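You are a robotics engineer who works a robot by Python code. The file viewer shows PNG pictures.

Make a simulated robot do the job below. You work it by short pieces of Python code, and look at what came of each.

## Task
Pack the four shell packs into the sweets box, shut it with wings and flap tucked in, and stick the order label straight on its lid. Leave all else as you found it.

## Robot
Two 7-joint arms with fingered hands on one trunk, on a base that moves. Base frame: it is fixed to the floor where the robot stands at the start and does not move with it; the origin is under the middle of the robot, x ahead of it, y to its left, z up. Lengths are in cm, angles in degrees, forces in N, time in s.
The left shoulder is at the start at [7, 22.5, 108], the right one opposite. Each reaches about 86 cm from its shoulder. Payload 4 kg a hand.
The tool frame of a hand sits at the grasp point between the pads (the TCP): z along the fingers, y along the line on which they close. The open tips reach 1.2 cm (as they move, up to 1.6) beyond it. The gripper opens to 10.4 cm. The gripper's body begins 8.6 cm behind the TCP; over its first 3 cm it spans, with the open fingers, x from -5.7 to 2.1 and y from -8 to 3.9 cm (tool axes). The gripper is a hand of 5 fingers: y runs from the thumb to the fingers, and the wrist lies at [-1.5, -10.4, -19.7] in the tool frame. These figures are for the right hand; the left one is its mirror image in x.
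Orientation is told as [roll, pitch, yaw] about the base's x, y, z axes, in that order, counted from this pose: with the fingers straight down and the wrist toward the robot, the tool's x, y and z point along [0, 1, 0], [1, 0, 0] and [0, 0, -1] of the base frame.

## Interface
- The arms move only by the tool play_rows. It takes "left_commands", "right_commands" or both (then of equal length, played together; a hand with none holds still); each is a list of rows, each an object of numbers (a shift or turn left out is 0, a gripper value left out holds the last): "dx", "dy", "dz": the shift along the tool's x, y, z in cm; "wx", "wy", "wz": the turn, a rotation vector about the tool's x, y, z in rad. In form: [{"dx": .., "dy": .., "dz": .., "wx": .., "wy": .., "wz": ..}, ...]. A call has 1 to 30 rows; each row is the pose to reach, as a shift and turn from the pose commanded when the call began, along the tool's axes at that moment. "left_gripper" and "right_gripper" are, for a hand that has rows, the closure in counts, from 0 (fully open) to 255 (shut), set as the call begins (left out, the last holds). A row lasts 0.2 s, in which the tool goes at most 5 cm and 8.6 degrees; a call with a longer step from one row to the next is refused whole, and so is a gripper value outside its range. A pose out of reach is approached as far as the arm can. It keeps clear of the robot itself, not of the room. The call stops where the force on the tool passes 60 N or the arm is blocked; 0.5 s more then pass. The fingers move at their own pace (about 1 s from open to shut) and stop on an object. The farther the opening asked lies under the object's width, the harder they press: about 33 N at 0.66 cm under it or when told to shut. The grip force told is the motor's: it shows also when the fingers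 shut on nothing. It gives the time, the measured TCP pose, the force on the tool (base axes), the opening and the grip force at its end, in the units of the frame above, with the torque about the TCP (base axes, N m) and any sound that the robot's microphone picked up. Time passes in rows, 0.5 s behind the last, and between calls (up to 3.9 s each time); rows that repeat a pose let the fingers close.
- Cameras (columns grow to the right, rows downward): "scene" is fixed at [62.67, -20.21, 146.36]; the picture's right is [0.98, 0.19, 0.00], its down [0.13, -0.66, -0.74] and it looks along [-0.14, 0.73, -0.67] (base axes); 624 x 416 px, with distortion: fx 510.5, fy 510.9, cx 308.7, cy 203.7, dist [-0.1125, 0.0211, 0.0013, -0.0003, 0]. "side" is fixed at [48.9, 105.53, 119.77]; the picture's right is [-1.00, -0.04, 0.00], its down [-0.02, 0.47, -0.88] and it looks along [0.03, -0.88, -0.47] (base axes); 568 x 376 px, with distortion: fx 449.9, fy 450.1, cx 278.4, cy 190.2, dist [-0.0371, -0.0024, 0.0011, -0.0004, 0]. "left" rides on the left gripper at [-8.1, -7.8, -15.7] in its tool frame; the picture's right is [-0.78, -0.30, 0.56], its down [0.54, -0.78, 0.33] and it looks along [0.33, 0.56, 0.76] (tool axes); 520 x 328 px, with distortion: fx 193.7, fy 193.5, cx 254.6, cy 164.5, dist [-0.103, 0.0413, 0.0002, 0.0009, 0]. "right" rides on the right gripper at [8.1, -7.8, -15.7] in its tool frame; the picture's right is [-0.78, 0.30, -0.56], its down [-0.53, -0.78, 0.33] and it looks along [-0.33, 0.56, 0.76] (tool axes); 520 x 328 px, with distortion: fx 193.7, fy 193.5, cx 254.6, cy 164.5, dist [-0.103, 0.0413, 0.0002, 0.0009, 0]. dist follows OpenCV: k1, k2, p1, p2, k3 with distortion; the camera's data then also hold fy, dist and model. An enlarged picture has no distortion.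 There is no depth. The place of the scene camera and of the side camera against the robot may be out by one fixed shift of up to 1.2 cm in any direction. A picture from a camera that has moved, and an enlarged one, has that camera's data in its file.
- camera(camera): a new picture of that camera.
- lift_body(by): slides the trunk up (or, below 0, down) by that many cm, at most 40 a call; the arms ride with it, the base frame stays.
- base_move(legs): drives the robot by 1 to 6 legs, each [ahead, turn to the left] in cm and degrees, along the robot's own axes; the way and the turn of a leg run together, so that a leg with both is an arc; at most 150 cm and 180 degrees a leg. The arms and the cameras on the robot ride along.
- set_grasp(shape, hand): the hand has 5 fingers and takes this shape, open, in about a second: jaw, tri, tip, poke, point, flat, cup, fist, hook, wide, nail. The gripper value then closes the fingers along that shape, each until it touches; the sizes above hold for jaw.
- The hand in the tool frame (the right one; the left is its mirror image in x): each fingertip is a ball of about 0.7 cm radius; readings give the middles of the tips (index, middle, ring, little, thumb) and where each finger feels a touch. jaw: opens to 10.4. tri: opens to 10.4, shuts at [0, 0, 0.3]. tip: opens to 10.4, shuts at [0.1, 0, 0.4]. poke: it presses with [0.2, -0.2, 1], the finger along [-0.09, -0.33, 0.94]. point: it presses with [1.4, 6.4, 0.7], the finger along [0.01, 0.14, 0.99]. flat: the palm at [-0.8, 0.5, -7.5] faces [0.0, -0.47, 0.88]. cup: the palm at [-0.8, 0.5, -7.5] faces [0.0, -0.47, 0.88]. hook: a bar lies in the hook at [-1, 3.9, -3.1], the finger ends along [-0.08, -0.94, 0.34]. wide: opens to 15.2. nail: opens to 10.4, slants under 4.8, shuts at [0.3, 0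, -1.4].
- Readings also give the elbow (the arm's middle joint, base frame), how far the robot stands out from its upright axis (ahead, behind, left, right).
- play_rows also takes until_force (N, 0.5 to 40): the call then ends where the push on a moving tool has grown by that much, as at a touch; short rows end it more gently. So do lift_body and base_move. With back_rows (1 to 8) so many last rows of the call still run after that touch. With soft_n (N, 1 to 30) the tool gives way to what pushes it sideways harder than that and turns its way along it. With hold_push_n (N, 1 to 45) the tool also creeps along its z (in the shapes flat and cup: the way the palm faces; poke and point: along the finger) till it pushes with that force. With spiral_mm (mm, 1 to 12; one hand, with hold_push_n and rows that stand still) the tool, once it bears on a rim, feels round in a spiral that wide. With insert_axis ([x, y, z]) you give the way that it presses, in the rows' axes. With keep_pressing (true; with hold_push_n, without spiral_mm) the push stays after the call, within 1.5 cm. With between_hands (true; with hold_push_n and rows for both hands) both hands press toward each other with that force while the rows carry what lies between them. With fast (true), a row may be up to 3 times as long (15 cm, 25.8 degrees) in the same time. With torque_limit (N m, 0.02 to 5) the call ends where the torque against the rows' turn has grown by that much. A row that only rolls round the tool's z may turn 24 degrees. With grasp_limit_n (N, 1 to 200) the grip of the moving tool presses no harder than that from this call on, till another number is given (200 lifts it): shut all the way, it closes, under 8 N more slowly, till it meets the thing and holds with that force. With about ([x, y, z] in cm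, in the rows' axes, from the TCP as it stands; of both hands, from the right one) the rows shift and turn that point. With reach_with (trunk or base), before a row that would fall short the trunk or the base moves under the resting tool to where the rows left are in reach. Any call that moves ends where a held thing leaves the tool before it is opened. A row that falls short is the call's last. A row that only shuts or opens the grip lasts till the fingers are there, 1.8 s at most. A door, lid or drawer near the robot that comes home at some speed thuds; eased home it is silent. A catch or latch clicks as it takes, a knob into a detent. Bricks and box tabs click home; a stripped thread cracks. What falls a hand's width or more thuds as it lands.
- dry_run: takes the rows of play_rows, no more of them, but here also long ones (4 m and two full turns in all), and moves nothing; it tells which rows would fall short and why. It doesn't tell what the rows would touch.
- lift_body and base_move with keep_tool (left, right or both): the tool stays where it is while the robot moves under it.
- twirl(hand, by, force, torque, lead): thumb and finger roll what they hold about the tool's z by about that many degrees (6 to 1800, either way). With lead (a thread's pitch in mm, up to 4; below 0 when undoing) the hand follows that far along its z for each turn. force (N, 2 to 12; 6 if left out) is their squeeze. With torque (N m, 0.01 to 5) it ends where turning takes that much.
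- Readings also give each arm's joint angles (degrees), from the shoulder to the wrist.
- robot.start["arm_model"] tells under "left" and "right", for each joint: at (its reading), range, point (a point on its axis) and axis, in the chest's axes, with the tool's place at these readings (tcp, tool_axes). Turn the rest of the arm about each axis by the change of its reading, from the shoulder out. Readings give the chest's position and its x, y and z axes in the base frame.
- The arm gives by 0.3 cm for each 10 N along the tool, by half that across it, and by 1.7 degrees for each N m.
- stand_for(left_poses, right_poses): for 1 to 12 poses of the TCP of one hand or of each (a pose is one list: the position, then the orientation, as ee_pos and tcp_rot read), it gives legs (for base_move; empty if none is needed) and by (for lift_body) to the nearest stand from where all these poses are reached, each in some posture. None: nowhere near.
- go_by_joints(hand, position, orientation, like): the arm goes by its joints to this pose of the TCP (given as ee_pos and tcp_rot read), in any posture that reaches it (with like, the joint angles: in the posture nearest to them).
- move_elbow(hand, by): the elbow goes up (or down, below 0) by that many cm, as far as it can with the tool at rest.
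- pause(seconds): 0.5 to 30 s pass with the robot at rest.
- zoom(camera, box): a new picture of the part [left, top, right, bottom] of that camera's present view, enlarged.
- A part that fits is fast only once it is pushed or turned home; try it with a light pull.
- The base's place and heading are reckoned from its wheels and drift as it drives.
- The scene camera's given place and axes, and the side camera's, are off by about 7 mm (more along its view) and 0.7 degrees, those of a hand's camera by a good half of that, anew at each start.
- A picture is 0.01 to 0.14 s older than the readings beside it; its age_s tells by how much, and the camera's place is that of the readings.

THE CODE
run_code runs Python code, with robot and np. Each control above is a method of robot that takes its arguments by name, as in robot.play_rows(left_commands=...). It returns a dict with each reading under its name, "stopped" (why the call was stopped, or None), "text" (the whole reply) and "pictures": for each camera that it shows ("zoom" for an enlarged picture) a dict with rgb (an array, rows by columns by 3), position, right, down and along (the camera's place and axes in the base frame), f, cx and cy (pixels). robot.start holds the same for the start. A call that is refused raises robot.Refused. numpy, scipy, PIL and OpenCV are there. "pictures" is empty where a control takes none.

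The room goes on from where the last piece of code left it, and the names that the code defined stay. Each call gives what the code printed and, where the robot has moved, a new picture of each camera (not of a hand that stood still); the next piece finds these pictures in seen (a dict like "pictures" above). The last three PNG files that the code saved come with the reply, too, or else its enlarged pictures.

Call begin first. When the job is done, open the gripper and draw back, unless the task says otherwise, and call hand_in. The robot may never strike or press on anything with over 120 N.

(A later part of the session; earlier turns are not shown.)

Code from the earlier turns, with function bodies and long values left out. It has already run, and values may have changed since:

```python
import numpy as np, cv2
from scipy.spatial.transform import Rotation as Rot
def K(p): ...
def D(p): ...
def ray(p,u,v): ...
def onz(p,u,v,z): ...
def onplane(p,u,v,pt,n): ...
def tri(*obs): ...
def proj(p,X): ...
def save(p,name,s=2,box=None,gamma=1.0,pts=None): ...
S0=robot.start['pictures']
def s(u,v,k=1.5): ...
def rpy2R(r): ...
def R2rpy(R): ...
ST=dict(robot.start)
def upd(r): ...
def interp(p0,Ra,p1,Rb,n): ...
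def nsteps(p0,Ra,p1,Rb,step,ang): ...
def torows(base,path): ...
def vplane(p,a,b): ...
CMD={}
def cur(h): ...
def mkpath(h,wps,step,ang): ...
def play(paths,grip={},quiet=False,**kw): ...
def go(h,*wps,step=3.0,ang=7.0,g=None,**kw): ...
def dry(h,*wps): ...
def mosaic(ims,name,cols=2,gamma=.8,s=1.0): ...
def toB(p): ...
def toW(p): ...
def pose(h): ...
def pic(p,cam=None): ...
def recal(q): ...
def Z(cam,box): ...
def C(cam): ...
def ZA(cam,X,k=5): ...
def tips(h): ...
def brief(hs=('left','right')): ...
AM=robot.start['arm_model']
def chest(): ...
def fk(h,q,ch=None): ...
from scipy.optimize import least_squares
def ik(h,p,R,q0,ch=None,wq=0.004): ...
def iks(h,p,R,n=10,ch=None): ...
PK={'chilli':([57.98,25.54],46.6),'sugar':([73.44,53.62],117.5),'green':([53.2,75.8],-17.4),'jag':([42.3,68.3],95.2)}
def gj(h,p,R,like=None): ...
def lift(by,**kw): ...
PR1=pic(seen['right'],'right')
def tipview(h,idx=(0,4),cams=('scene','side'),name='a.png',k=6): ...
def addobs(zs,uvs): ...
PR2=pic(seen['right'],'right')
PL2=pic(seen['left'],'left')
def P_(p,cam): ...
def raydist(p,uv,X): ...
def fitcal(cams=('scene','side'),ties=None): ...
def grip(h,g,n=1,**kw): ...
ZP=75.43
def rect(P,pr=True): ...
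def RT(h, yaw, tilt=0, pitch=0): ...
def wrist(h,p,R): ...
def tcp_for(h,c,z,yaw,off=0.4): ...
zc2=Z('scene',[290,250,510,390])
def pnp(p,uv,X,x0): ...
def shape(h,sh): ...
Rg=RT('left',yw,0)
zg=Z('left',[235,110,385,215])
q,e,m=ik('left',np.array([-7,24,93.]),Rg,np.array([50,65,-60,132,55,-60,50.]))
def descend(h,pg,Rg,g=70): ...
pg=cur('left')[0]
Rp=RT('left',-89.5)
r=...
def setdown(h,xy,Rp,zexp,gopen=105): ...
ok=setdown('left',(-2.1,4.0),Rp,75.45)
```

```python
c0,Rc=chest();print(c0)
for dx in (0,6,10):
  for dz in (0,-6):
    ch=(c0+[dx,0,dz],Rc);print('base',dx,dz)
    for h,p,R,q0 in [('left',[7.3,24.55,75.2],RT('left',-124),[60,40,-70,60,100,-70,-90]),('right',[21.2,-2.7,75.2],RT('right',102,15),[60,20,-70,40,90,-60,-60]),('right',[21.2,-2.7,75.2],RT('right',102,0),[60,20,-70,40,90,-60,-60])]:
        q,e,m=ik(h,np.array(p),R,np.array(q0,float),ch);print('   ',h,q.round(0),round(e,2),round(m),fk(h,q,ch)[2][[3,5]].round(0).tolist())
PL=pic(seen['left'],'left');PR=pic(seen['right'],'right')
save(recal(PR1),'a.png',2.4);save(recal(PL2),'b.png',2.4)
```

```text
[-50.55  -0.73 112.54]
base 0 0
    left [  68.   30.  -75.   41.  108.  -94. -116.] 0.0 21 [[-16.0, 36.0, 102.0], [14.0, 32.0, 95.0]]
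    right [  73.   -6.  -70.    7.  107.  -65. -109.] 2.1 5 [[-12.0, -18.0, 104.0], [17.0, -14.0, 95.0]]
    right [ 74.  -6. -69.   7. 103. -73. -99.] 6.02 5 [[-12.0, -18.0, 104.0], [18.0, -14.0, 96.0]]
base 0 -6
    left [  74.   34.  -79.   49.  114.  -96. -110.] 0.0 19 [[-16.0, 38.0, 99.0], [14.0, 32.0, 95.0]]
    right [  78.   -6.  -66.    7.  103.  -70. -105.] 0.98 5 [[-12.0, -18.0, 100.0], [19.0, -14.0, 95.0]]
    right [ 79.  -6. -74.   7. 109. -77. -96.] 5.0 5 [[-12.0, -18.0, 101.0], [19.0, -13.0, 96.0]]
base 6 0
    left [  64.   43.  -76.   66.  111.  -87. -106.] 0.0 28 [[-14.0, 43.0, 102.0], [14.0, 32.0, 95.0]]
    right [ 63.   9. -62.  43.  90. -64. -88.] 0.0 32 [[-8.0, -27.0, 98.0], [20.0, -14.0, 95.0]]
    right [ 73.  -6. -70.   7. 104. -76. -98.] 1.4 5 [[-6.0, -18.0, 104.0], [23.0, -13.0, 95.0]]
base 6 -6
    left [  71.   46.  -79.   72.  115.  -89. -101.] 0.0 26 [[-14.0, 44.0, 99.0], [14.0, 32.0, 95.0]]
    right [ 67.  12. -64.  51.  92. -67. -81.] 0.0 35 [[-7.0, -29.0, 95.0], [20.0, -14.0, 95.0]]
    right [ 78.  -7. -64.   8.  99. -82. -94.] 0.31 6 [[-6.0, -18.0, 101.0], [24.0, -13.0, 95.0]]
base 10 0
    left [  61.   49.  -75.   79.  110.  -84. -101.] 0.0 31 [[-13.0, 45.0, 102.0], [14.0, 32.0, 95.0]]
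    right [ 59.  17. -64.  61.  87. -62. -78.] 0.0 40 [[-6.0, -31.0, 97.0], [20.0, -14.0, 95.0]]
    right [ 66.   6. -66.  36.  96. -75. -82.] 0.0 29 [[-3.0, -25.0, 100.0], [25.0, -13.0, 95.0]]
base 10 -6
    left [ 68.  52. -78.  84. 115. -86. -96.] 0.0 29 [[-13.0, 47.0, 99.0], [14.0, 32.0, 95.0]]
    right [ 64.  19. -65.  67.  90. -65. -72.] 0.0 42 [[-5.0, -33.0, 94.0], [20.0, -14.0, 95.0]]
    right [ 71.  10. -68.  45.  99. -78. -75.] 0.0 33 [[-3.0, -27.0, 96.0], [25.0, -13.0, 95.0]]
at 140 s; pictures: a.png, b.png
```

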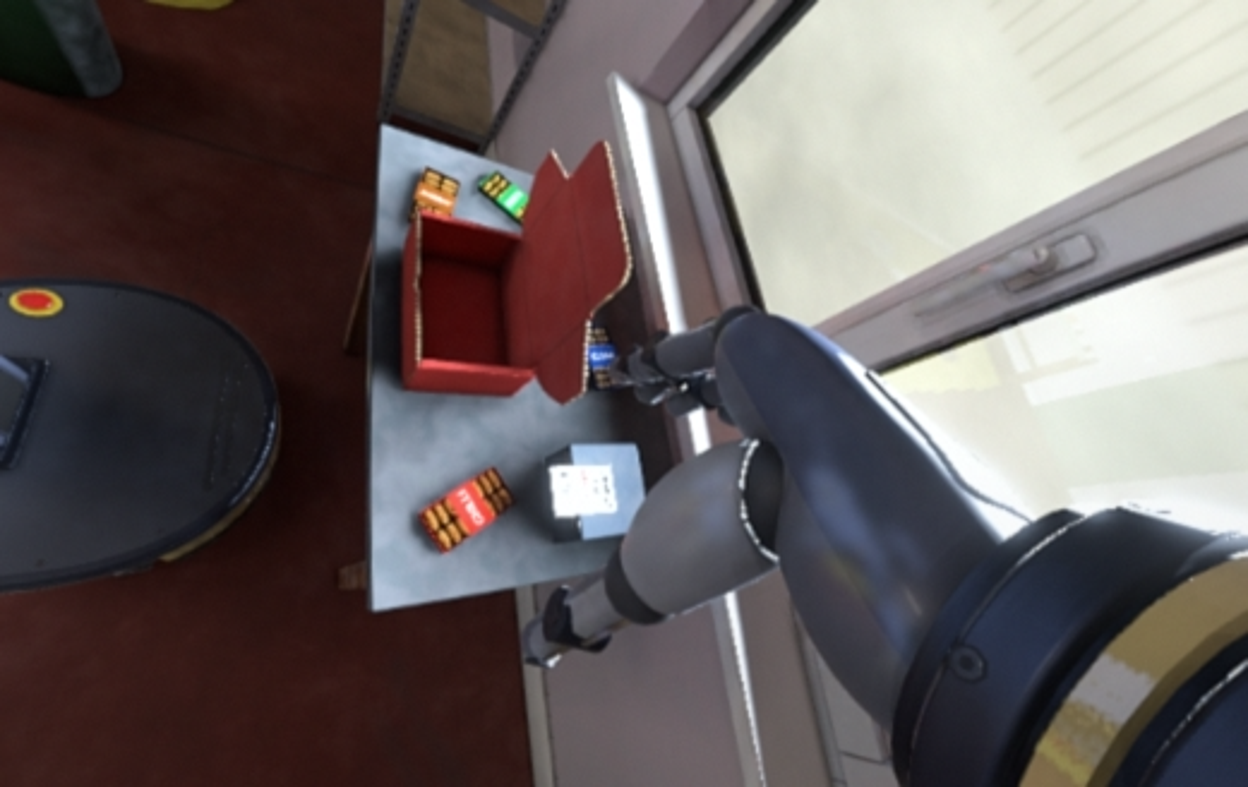

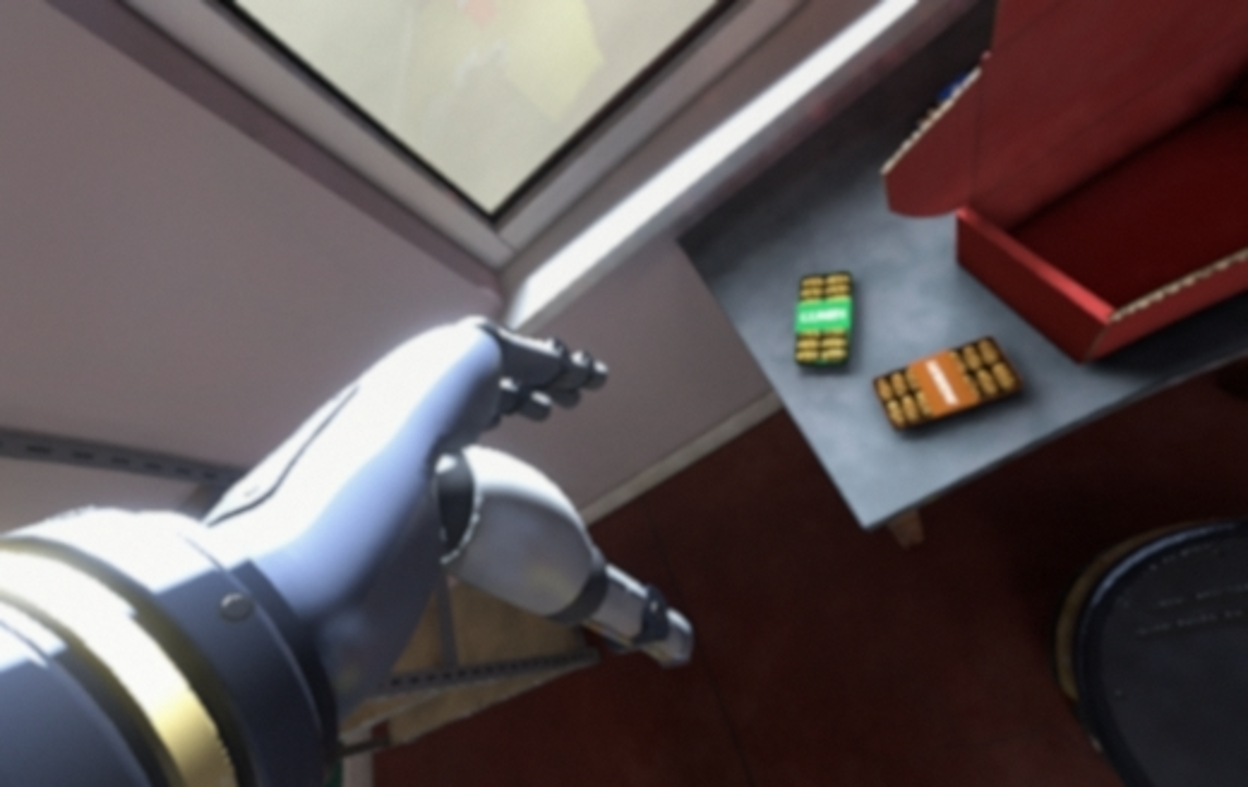

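```python
print('sill',tri((PR1,*s(613,70,2.4)),(pic(S0['scene'],'scene'),406,47)))
o,n=vplane(recal(PL2),s(515,322,2.4),s(915,4,2.4))
print([onplane(pic(S0['scene'],'scene'),u,v,o,n) for u,v in [(406,48),(500,208),(600,370)]])
pg=np.array([7.3,24.55,75.15]);Rg=RT('left',-124)
go('left',([-2,28,90],RT('left',-100)),(pg+[1,4,10],Rg),(pg+[1,3,6],Rg),g=70)
zl=Z('left',[200,130,380,300]);save(zl,'b.png',2)
print(descend('left',pg,Rg))
save(Z('left',[200,120,350,270]),'a.png',2)
```

```text
sill (array([30.75, 67.34, 79.94]), [0.28, 0.28])
[array([27.26, 55.23, 85.24]), array([33.04, -3.39, 80.05]), array([ 40.07, -35.82,  74.09])]
L p [ 8.24 27.29 81.2 ] rpy [  -0.3    0.  -124.4] F [-0.3 -1.  -0.4] w 7.54 g 0.1 q [  75   32  -78   40  112 -100 -116] {}
  | left joints allow a turn about the tool's z of: [60.0, -270.0]
L p [ 7.43 24.28 77.64] rpy [  -0.4    0.  -124.4] F [-0.1 -0.3  0.3] w 7.54 g 0.1 q [  72   32  -80   45  113  -94 -113] {}
  | left joints allow a turn about the tool's z of: [60.0, -260.0]
L p [ 7.43 24.45 75.26] rpy [  -0.3   -0.1 -124.4] F [ 1.2 -0.6  1.8] w 7.55 g 0.1 q [  70   30  -79   41  112  -93 -116] {'left_touch': [None, [1.2, 4.55, 1.25], None, None, None]}
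STOPPED stopped in row 10 (left hand): the force on the tool changed by as much as was asked; the commanded pose now lies on the row's line, as far along as the tool got
  | left joints allow a turn about the tool's z of: [60.0, -270.0]
  | stopped in row 10 (left hand): the force on the tool changed by as much as was asked; the commanded pose now lies on the row's line, as far along as the tool got
True
at 147 s; pictures: scene, left, side, b.png, a.png
```

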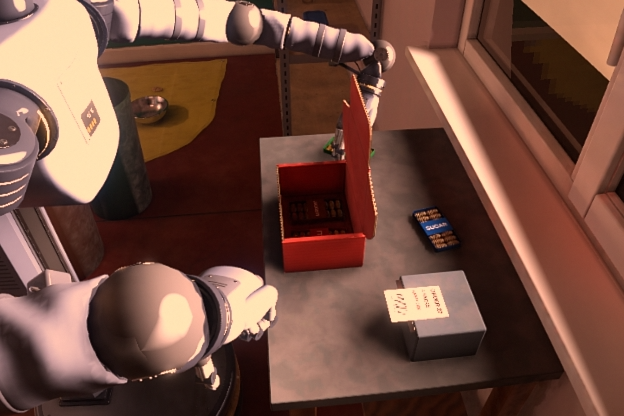

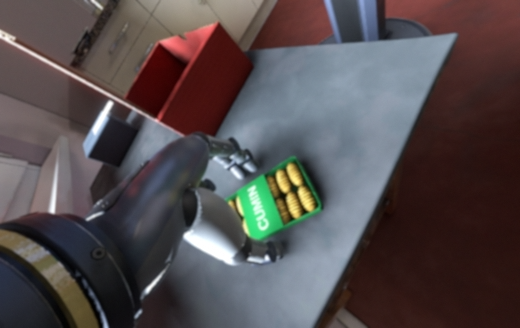

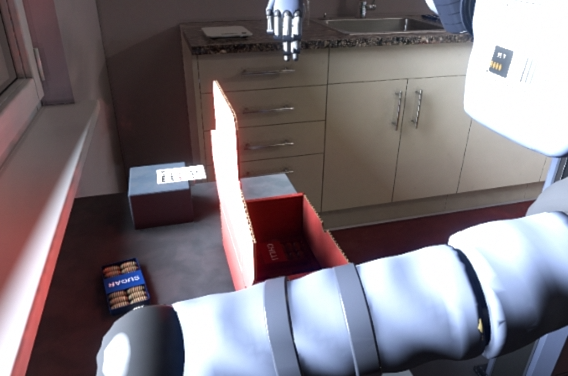

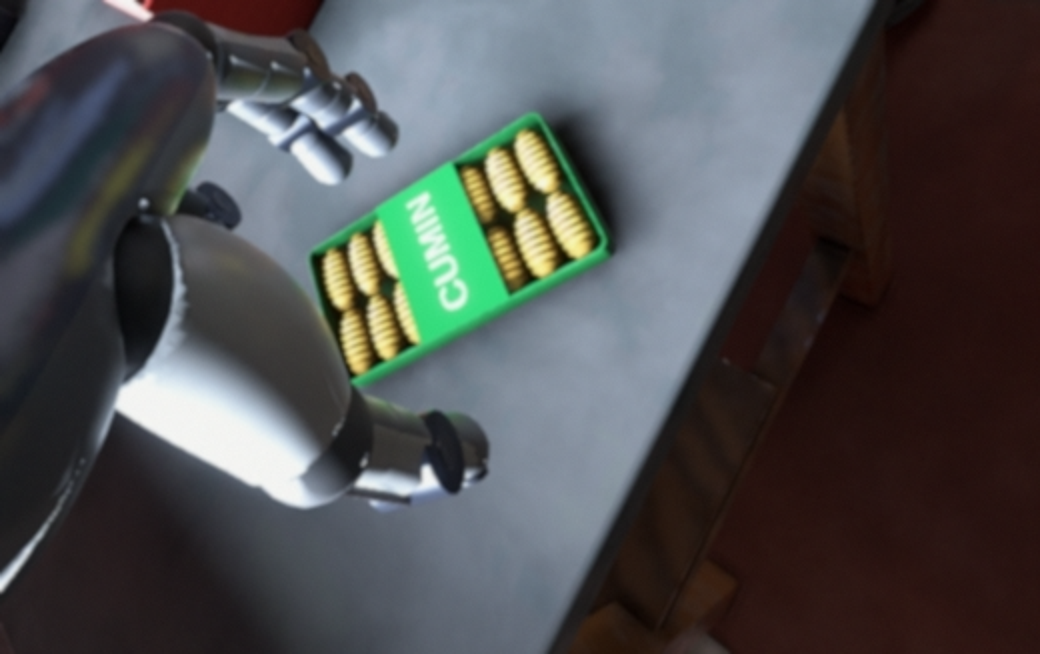

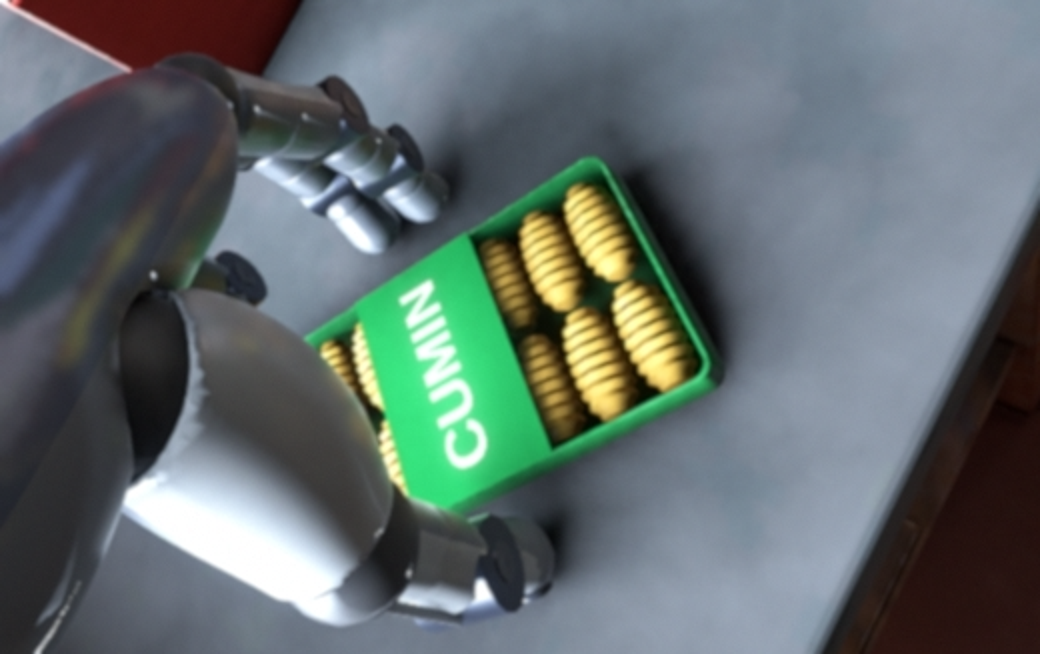

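```python
grip('left',255,n=6,grasp_limit_n=12)
pg=cur('left')[0];Rp=RT('left',-89.5)
r=go('left',(pg+[0,0,1.5],Rg),step=0.4,quiet=True)
if not r['stopped']: r=go('left',([2,24.5,77.5],RT('left',-110)),([-3.8,20.5,77.5],Rp),step=1,ang=4,quiet=True)
if not r['stopped']: r=go('left',([-3.8,20,85.3],Rp),step=0.8,quiet=True)
if not r['stopped']: r=go('left',([-3,4,85.3],Rp),([-2.05,4,85.3],Rp),step=1.2,quiet=True)
if not r['stopped']: r=go('left',([-2.05,4,79],Rp),step=0.6,until_force=3)
brief(['left'])
zs=ZA('scene',[-2,3,78],4);save(zs,'a.png',2,gamma=.6);save(Z('left',[130,60,390,290]),'b.png',2,gamma=.6)
```

```text
L p [ 7.37 24.39 75.37] rpy [  -0.4    0.1 -124.4] F [0.4 0.1 0.4] w 4.83 g 12.2 q [  70   30  -79   41  112  -93 -116] {'left_touch': [[-1.01, 2.63, 0.42], [0.92, 2.69, 0.35], None, None, [-0.01, -2.97, 0.24]]}
  | left joints allow a turn about the tool's z of: [60.0, -270.0]
L p [-2.12  3.8  78.81] rpy [  0.2   0.  -89.6] F [ 0.3 -0.2 -0.8] w 4.84 g 11.7 q [ 66  37 -82  97  92 -55 -38] {'left_touch': [[-0.77, 2.5, 0.4], [0.9, 2.62, 0.47], None, None, [-0.01, -3.0, 0.42]]}
  | left joints allow a turn about the tool's z of: [150.0, -180.0]
L p [-2.12  3.8  78.81] rpy [  0.2   0.  -89.6] F [ 0.3 -0.2 -0.8] w 4.84 g 11.7 q [ 66  37 -82  97  92 -55 -38] {'left_touch': [[-0.77, 2.5, 0.4], [0.9, 2.62, 0.47], None, None, [-0.01, -3.0, 0.42]]}
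  | left joints allow a turn about the tool's z of: [150.0, -180.0]
at 163 s; pictures: scene, left, side, a.png, b.png
```

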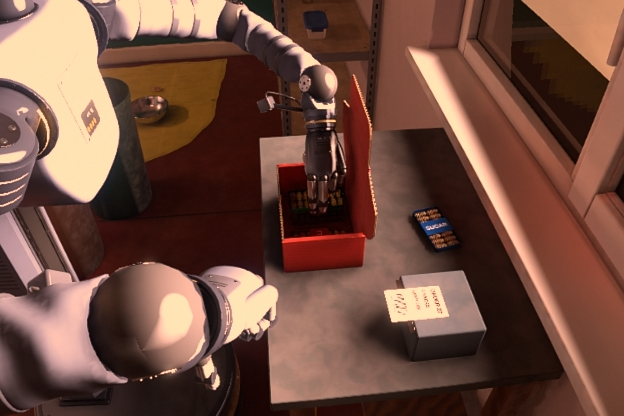

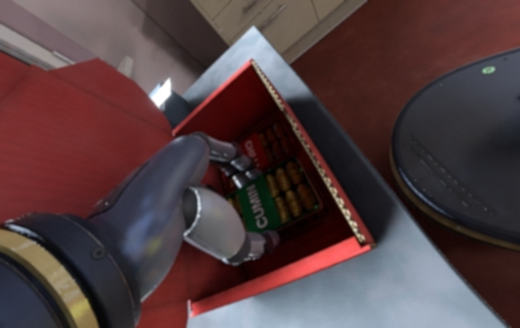

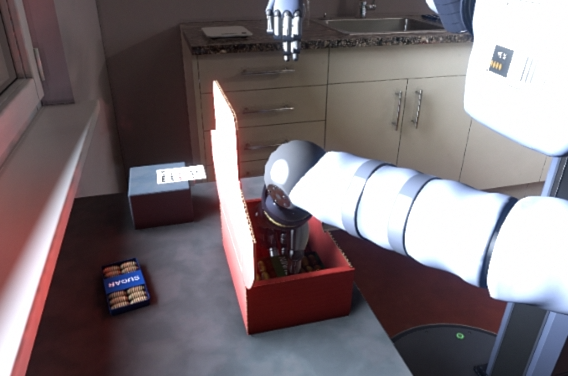

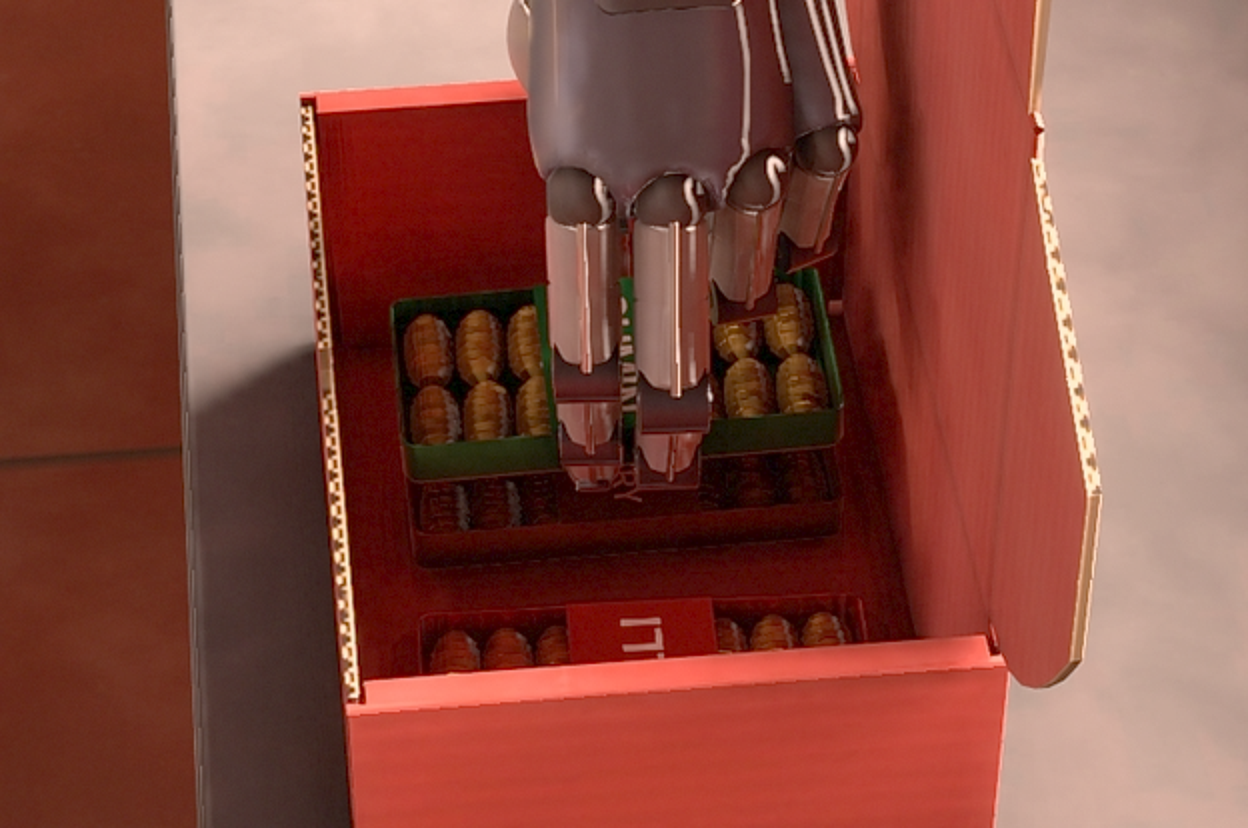

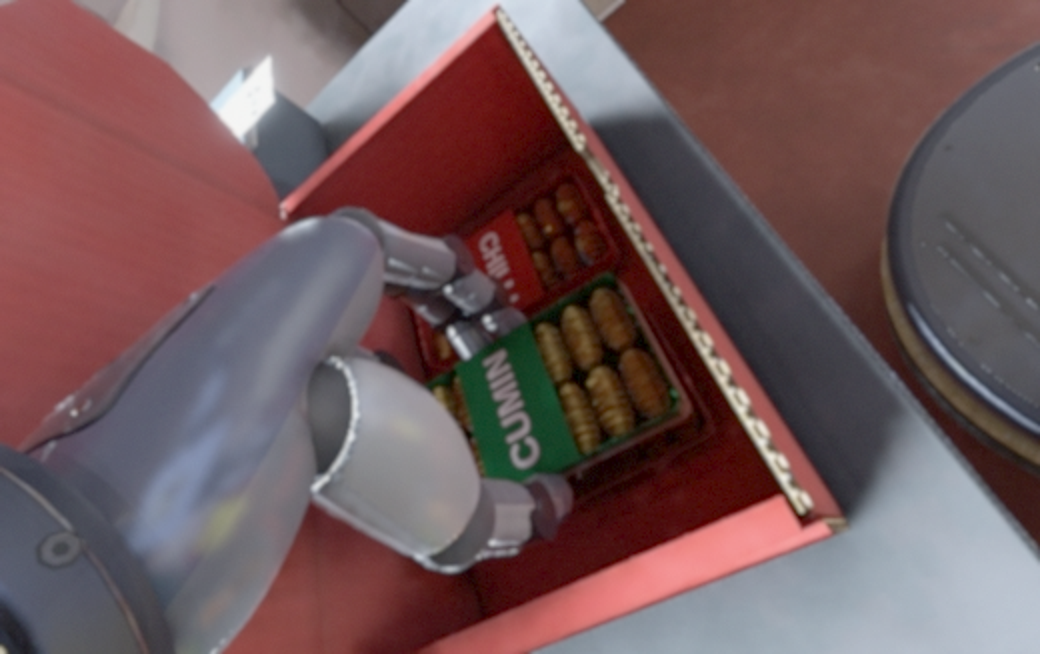

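```python
print(onz(zs,*s(405,446,2),79.05),onz(zs,*s(846,405,2),79.05),onz(zs,*s(416,537,2),75.7),onz(zs,*s(845,500,2),75.7))
ok=setdown('left',(-1.95,4.2),Rp,77.0,gopen=100);print(ok)
if ok:
    go('left',([-3,4,88],Rp),([-4,22,91],Rp),([-8,34,96],RT('left',-75)),step=2.5)
    save(ZA('scene',[-2,0,80],3.5),'a.png',2,gamma=.6)
```

```text
[-7.59  1.11 79.05] [ 3.35  1.59 79.05] [-7.42  1.32 75.7 ] [ 3.47  1.66 75.7 ]
L p [-2.    4.06 78.  ] rpy [  0.2   0.  -89.6] F [ 0.2  0.9 -0.5] w 4.84 g 12.1 q [ 65  37 -82  96  92 -54 -39] {'left_touch': [[-0.75, 2.54, 0.34], [0.98, 2.6, 0.37], None, None, [0.04, -3.01, 0.26]]}
  | left joints allow a turn about the tool's z of: [150.0, -180.0]
L p [-1.95  4.1  76.95] rpy [  0.2   0.  -89.6] F [0.3 0.2 0.7] w 4.84 g 11.7 q [ 64  37 -82  95  91 -53 -40] {'left_touch': [[-0.77, 2.55, 0.37], [0.89, 2.58, 0.42], None, None, [-0.01, -2.93, 0.32]]}
STOPPED stopped in row 13 (left hand): the force on the tool changed by as much as was asked; the commanded pose now lies on the row's line, as far along as the tool got
  | left joints allow a turn about the tool's z of: [150.0, -180.0]
  | stopped in row 13 (left hand): the force on the tool changed by as much as was asked; the commanded pose now lies on the row's line, as far along as the tool got
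L p [-1.94  4.1  76.92] rpy [  0.2   0.1 -89.6] F [ 0.4 -0.3 -0.7] w 6.3 g 0.0 q [ 64  37 -82  95  91 -53 -40] {}
  | left joints allow a turn about the tool's z of: [150.0, -180.0]
L p [-2.02  4.25 80.85] rpy [ -0.2   0.1 -89.1] F [0.5 0.4 0.6] w 6.3 g 0.0 q [ 67  38 -80  98  93 -57 -36] {}
  | left joints allow a turn about the tool's z of: [150.0, -180.0]
True
L p [-7.97 33.93 96.08] rpy [  0.2   0.  -74.6] F [-0.1 -0.2 -0.4] w 6.31 g 0.3 q [ 72  85 -64 108 120 -75 -54] {}
  | left joints allow a turn about the tool's z of: [140.0, -130.0]
at 174 s; pictures: scene, left, side, a.png
```

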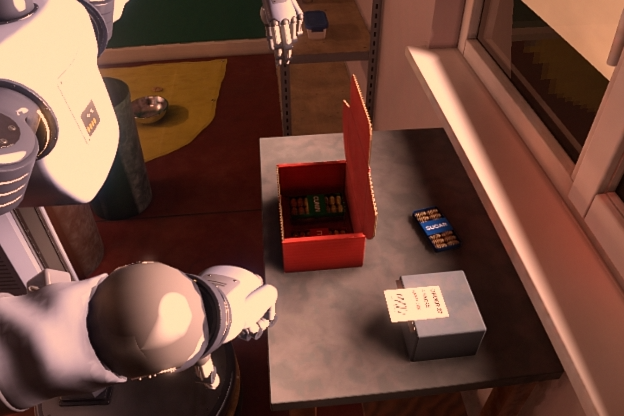

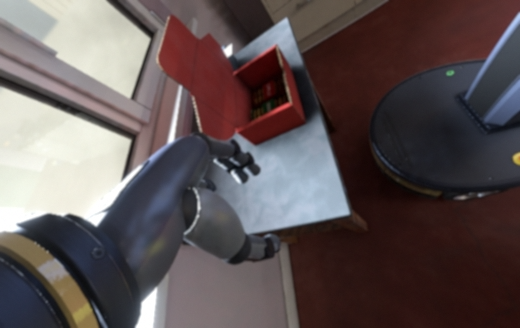

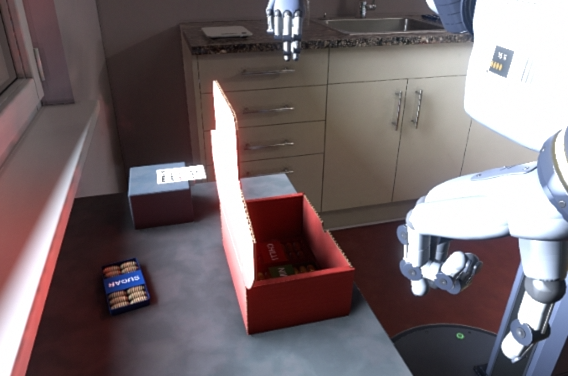

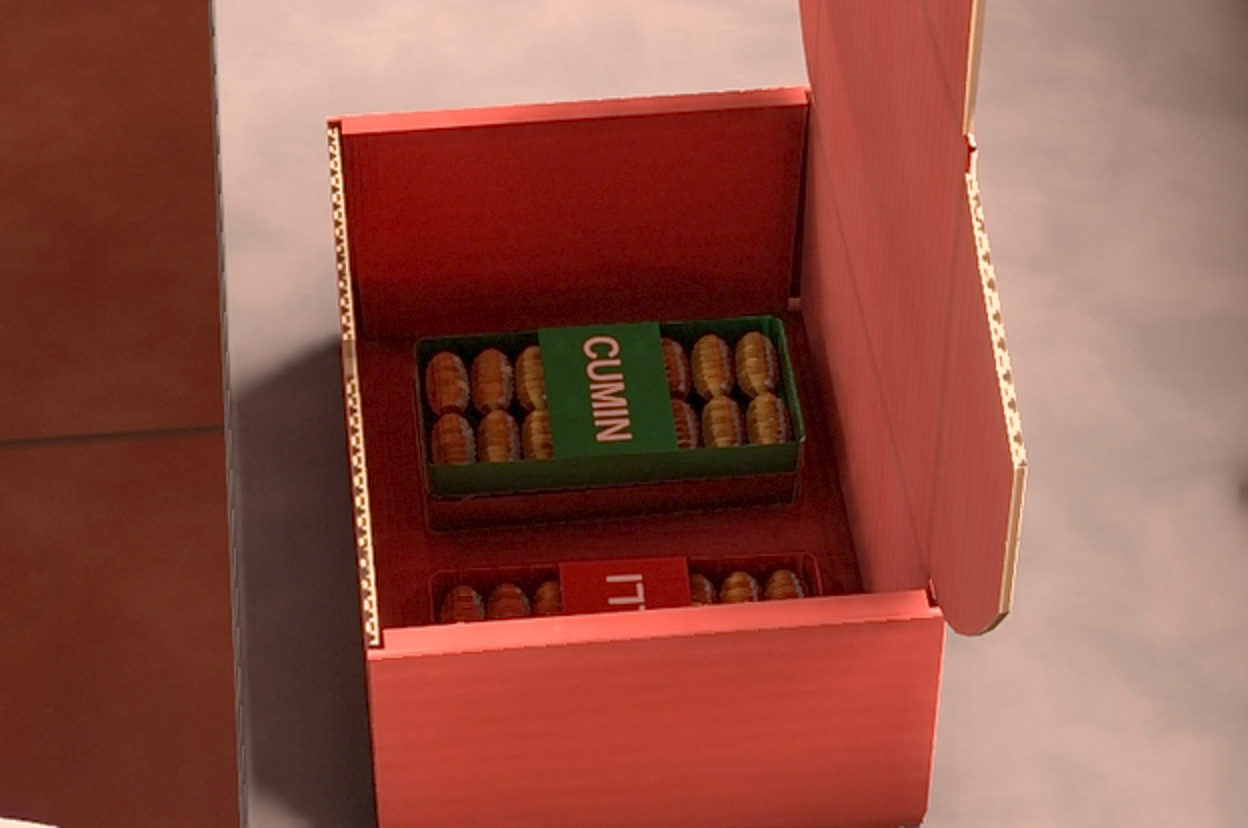

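```python
sc=pic(S0['scene'],'scene');sd=pic(S0['side'],'side')
L=[(sc,(406,48)),(sc,(500,208)),(sc,(600,370)),(sd,(98,101)),(sd,(60,230)),(recal(PL2),s(520,325,2.4)),(PL2,s(915,4,2.4)),(recal(PR1),s(613,70,2.4)),(PR1,s(750,760,2.4)),(recal(PR2),s(578,60,2.4)),(PR2,s(760,305,2.4))]
for p,uv in L:
    print(p['cam'],[round(float(onz(p,*uv,z)[0]),1) for z in (78,81,84,87,90,93)],round(float(onz(p,*uv,84)[1])))
zc2=recal(zc2)
print('disp',[onz(zc2,u-624,v,81.6) for u,v in [(928,78),(1107,64),(1174,231),(982,250)]],[onz(zc2,u-624,v,74) for u,v in [(964,320),(1144,303)]])
print('plate',[onz(zc2,u-624,v,81.6) for u,v in [(917,91),(957,238)]])
print('label',[onz(zc2,u-624,v,81.7) for u,v in [(884,119),(905,207),(1067,193),(1036,107)]])
```

```text
scene [31.6, 29.8, 28.0, 26.2, 24.4, 22.7] 58
scene [34.3, 32.4, 30.5, 28.6, 26.7, 24.8] -7
scene [37.4, 35.4, 33.4, 31.3, 29.3, 27.2] -41
side [33.3, 31.7, 30.2, 28.6, 27.0, 25.4] -72
side [32.0, 30.5, 29.0, 27.5, 26.0, 24.6] -6
left [34.9, 31.3, 27.6, 24.0, 20.3, 16.6] 57
left [35.6, 31.9, 28.2, 24.5, 20.8, 17.0] -1
right [33.0, 30.0, 27.0, 24.0, 21.1, 18.1] 60
right [35.4, 32.2, 29.1, 26.0, 22.9, 19.8] -60
right [39.1, 33.5, 28.0, 22.4, 16.8, 11.3] 2
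right [37.2, 31.8, 26.4, 21.1, 15.7, 10.3] -27
disp [array([  9.5, -19.2,  81.6]), array([ 20.41, -19.1 ,  81.6 ]), array([ 20.43, -30.75,  81.6 ]), array([  9.85, -30.99,  81.6 ])] [array([  9.96, -30.76,  74.  ]), array([ 20.53, -30.6 ,  74.  ])]
plate [array([  8.65, -20.11,  81.6 ]), array([  8.7 , -30.15,  81.6 ])]
label [array([  6.3 , -22.03,  81.7 ]), array([  6.29, -28.04,  81.7 ]), array([ 15.36, -27.93,  81.7 ]), array([ 15.27, -21.96,  81.7 ])]
at 174 s; pictures: none, as the robot has not moved
```

```python
def lidpts():
    P=[]
    for y in np.linspace(-10.5,10.9,12):
        for z in np.linspace(82.3,100,9): P.append([4.7,y,z])
    for y in np.linspace(-8,8.4,9): P.append([4.6,y,103.6])
    for sg,y0 in((-1,-10.6),(1,11.)):
        for t in np.linspace(0,1,5):
            P.append([4.7,y0+sg*6.3*t,96.2-3.2*t]);P.append([4.7,y0+sg*6.3,93-4*t]);P.append([4.7,y0+sg*6.3*np.sin(t*np.pi/2),89-6.5*np.cos(t*np.pi/2)])
        P.append([4.7,y0-sg*.8,102.3])
    return np.array(P)
LID=lidpts()
def segd(P,a,b,ra,rb):
    t=np.clip((P-a)@(b-a)/((b-a)@(b-a)),0,1);return np.min(np.linalg.norm(P-(a+np.outer(t,b-a)),axis=1)-(ra+(rb-ra)*t))
def clear(h,q,ch=None,P=None):
    P=LID if P is None else P
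    p,R,J=fk(h,q,ch);sg=1 if h=='right' else -1
    cam=p+R@np.array([8.1*sg,-7.8,-15.7])
    return dict(fore=segd(P,J[3],J[5],5.2,4.2),upper=segd(P,J[1],J[3],5.5,5.5),hand=segd(P,J[5],p+R@np.array([-1.7*sg,-1,-8]),4.3,4.5),cam=np.min(np.linalg.norm(P-cam,axis=1))-3)
def swivels(h,p,R,q0,ch=None,zs=(95,100,105,110,115)):
    rg=np.array(AM[h]['range'],float);out=[]
    for ze in zs:
        def f(q):
            pp,RR,J=fk(h,q,ch);return np.r_[pp-p,Rot.from_matrix(R.T@RR).as_rotvec()*30,0.1*(J[3][2]-ze)]
        so=least_squares(f,q0,bounds=(rg[:,0],rg[:,1]),max_nfev=50)
        out.append((so.x,np.linalg.norm(so.fun[:6])))
    return out
c0,Rc=chest()
for dx,dz in((10,0),(14,0),(14,6),(18,0),(18,6)):
  ch=(c0+[dx,0,dz],Rc)
  for yw,tl in((12,-6),(25,-5),(32,0)):
    best=None
    for q,e in swivels('right',np.array([21.2,-2.7,75.2]),RT('right',yw,tl),np.array([70,20,-80,60,60,-40,20.]),ch,(100,106,112,118)):
        cl=clear('right',q,ch);m=min(cl.values())
        if e<.2 and(best is None or m>best[0]): best=(m,q,cl)
    if best: print(dx,dz,yw,best[1].round(0),{k:round(float(v),1) for k,v in best[2].items()},fk('right',best[1],ch)[2][3].round(0))
```

```text
10 0 12 [  91.   15. -125.   82.   51.  -36.   87.] {'fore': 0.6, 'upper': 18.2, 'hand': 2.8, 'cam': 4.6} [ -1. -31. 112.]
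10 0 25 [  91.   16. -126.   80.   60.  -27.   67.] {'fore': 2.1, 'upper': 18.9, 'hand': 4.2, 'cam': 3.7} [ -2. -31. 112.]
10 0 32 [  91.   16. -125.   79.   61.  -27.   57.] {'fore': 2.0, 'upper': 18.6, 'hand': 4.2, 'cam': 2.7} [ -2. -31. 112.]
14 0 12 [  91.   18. -124.   92.   43.  -41.   95.] {'fore': 1.3, 'upper': 18.9, 'hand': 2.8, 'cam': 4.6} [  2. -32. 112.]
14 0 25 [  91.   20. -124.   90.   49.  -32.   77.] {'fore': 2.7, 'upper': 19.7, 'hand': 4.2, 'cam': 3.7} [  2. -33. 112.]
14 0 32 [  91.   20. -124.   90.   50.  -33.   68.] {'fore': 2.7, 'upper': 19.4, 'hand': 4.2, 'cam': 2.7} [  2. -33. 112.]
14 6 12 [  80.   18. -120.   85.   36.  -41.   93.] {'fore': 1.2, 'upper': 18.9, 'hand': 2.8, 'cam': 4.6} [  2. -32. 112.]
14 6 25 [  92.   10. -141.   83.   34.  -22.  103.] {'fore': 2.7, 'upper': 18.6, 'hand': 4.2, 'cam': 3.7} [  3. -28. 118.]
14 6 32 [  80.   19. -119.   83.   43.  -32.   66.] {'fore': 2.6, 'upper': 19.4, 'hand': 4.2, 'cam': 2.7} [  1. -33. 112.]
18 0 12 [  91.   20. -125.  101.   38.  -47.  101.] {'fore': 2.0, 'upper': 18.7, 'hand': 2.8, 'cam': 4.6} [  6. -33. 112.]
18 0 25 [ 103.   13. -141.   99.   33.  -28.  109.] {'fore': 3.4, 'upper': 18.4, 'hand': 4.2, 'cam': 3.7} [  6. -29. 118.]
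18 0 32 [  79.   27. -107.   99.   42.  -47.   62.] {'fore': 2.7, 'upper': 17.9, 'hand': 4.2, 'cam': 2.7} [  4. -37. 106.]
18 6 12 [  92.   11. -139.   94.   29.  -38.  120.] {'fore': 2.0, 'upper': 18.4, 'hand': 2.8, 'cam': 4.6} [  7. -28. 118.]
18 6 25 [  92.   13. -139.   92.   26.  -29.  109.] {'fore': 3.5, 'upper': 19.2, 'hand': 4.2, 'cam': 3.7} [  7. -30. 118.]
18 6 32 [  80.   22. -120.   92.   34.  -37.   74.] {'fore': 3.2, 'upper': 19.9, 'hand': 4.2, 'cam': 2.7} [  5. -34. 112.]
at 174 s; pictures: none, as the robot has not moved
```

```python
go('left',([-14,38,98],RT('left',-75)),quiet=True)
r=upd(robot.base_move(legs=[[14,0]]));CMD.clear();brief();print(chest()[0],ST['robot x, y, heading'])
go('right',([-3,-32,97],RT('right',70)),([-4,-24,94],RT('right',50)),g=70)
cal4=tipview('right',name='a.png')
```

```text
L p [-0.49 37.95 98.05] rpy [  0.2   0.  -74.7] F [ 0.4 -0.1  0. ] w 6.31 g 0.1 q [ 71  98 -64 112 127 -77 -61] {}
R p [ -2.25 -41.87 100.12] rpy [-0.3 -0.1 70.3] F [ 0.3  0.1 -0.5] w 6.23 g 0.1 q [ 57 105 -50 112 133 -76 -63] {}
[-36.9   -0.81 112.24] [15.83, 39.45, 16.2]
R p [ -3.88 -24.95  94.56] rpy [ 0.1 -0.1 52.3] F [-0.2  0.5  0.2] w 7.42 g 0.1 q [ 49  96 -46 144  98 -52  -4] {}
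  | right hand out of reach, approached as far as the arm can: row 7 (row 7: joint 4 at its end (1 is at the shoulder); short by 1.0 cm and 2.0 degrees)
  | right joints allow a turn about the tool's z of: [0.0, -210.0]
scene 0 [308.3 207.5]
scene 4 [313.  205.5]
side 0 [283.3 188.2]
side 4 [285.5 188.4]
at 179 s; pictures: scene, right, left, side, a.png
```

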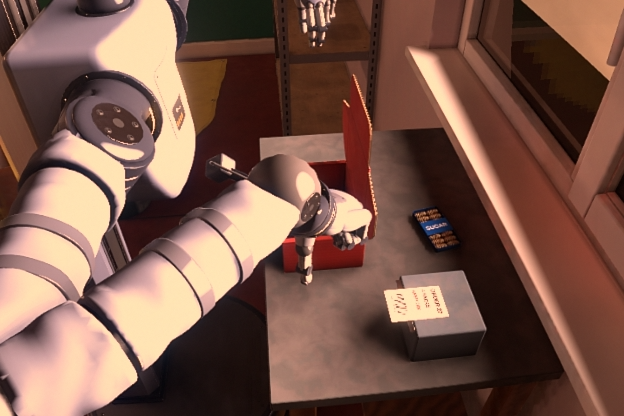

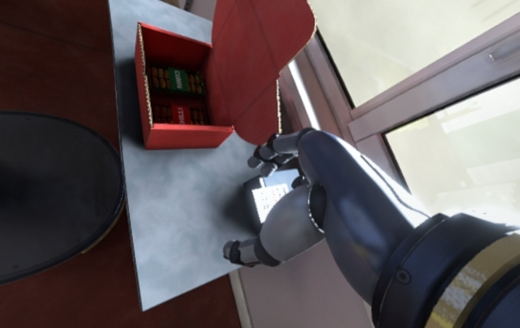

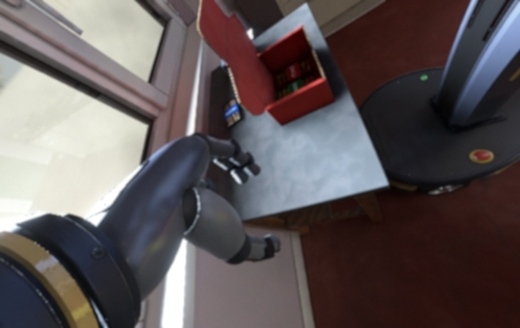

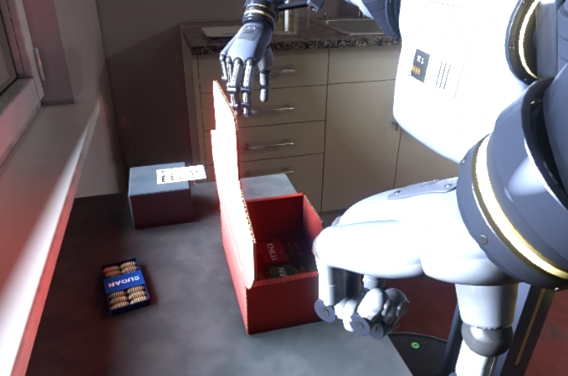

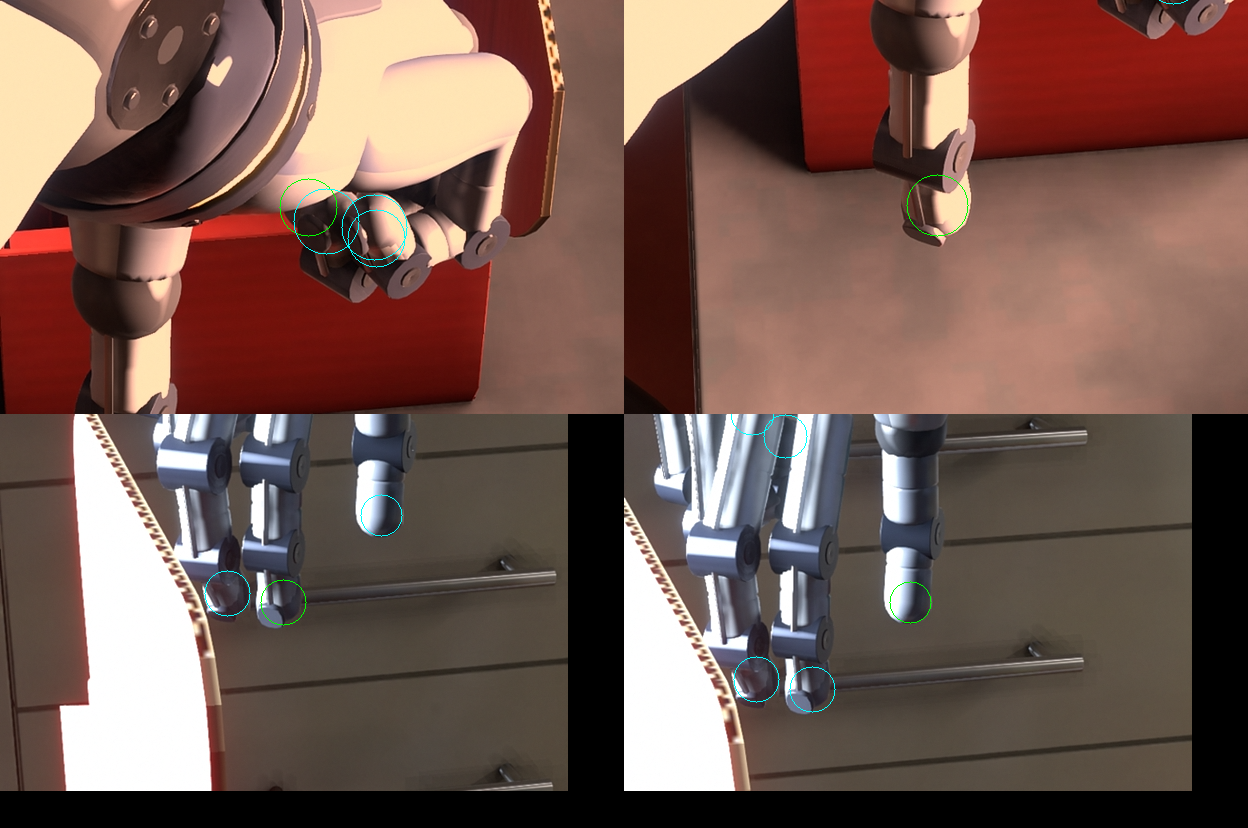

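```python
def cl(h,P=None):
    print('  clear',{k:round(float(v),1) for k,v in clear(h,np.array(ST[h+'_joint angles']),P=P).items()},'elbow',toB(ST[h+'_elbow']).round(1))
go('right',([0,-31,93],RT('right',55)),([19,-30,90],RT('right',40,-4)),([21,-20,86],RT('right',30,-4)));cl('right')
ze=ST['right_elbow'][2]
if ze<113:
    upd(robot.move_elbow(hand='right',by=float(114-ze)));brief(['right']);cl('right')
Rg=RT('right',20,-4);pg=np.array([21.2,-2.7,75.18])
go('right',([21.5,-12,82],RT('right',25,-4)));cl('right')
```

```text
R p [ 21.07 -20.05  85.75] rpy [ 3.9  0.2 29.8] F [-0.1 -0.9  0.3] w 7.43 g 0.0 q [ 57  49 -57 100  65 -63  15] {}
  | right joints allow a turn about the tool's z of: [170.0, -160.0]
  clear {'fore': 14.4, 'upper': 27.6, 'hand': 12.1, 'cam': 7.0} elbow [-10.1 -47.  100.6]
R p [ 21.2  -20.03  85.54] rpy [ 4.   0.  29.8] F [ 0.4  0.7 -1.3] w 7.43 g 0.1 q [  96   52 -110  100   79  -38   25] {}
  clear {'fore': 14.3, 'upper': 30.8, 'hand': 12.0, 'cam': 6.8} elbow [ -8.2 -48.4 113.6]
R p [ 21.37 -12.08  82.21] rpy [ 4.1  0.2 25. ] F [-0.  -0.5 -0.2] w 7.43 g 0.1 q [  91   40 -110   99   61  -41   51] {}
  | right joints allow a turn about the tool's z of: [160.0, -10.0]
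  clear {'fore': 7.9, 'upper': 26.6, 'hand': 7.5, 'cam': 3.7} elbow [ -3.5 -43.1 112.1]
at 186 s; pictures: scene, right, side
```

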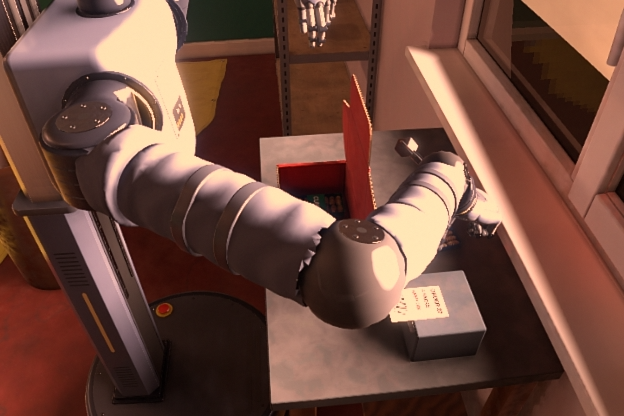

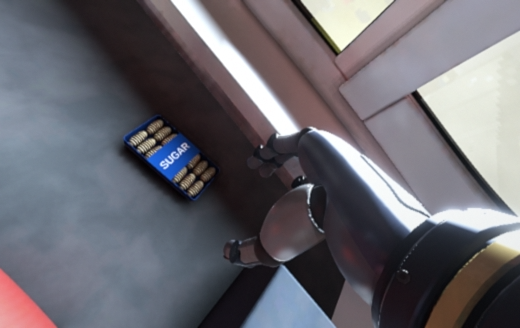

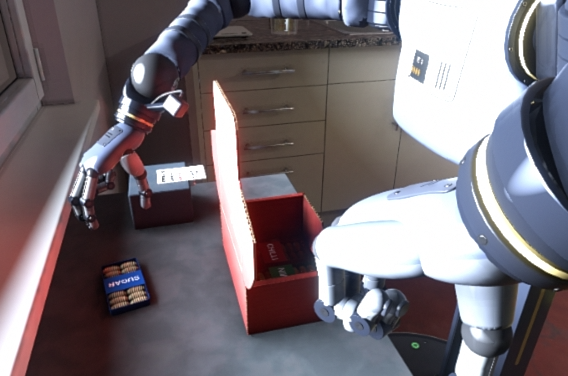

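```python
zr=Z('right',[100,95,270,215]);save(zr,'b.png',2)
print(dry('right',(pg+[0,0,4],Rg),(pg,Rg)))
go('right',([21.3,-6,80],RT('right',22,-4)),step=1.5,g=60);cl('right')
go('right',(pg+[0,0,3],Rg),step=1.0,until_force=3);cl('right')
save(Z('right',[150,120,350,290]),'a.png',2)
```

```text
every row is in reach
right fingertips at the last pose, as now bent (base frame): [[74.5, 57.2, 75.0], [75.6, 55.7, 74.9], [72.6, 51.0, 80.7], [73.3, 50.0, 81.3], [67.9, 51.1, 75.1]]
R p [21.24 -6.01 80.14] rpy [ 3.8  0.  21.9] F [0.2 0.6 0.7] w 7.8 g 0.2 q [  86   31 -107   97   52  -46   64] {}
  | right joints allow a turn about the tool's z of: [150.0, -20.0]
  clear {'fore': 3.6, 'upper': 22.1, 'hand': 3.8, 'cam': 3.7} elbow [ -0.7 -38.5 109.5]
R p [21.1  -2.81 78.43] rpy [ 4.   0.1 20.5] F [-0.7  0.2  0.1] w 7.8 g 0.1 q [  84   25 -107   93   48  -48   69] {}
  | right joints allow a turn about the tool's z of: [130.0, -20.0]
  clear {'fore': 2.0, 'upper': 19.2, 'hand': 3.3, 'cam': 3.7} elbow [  0.4 -36.1 108.7]
at 189 s; pictures: scene, right, side, b.png, a.png
```

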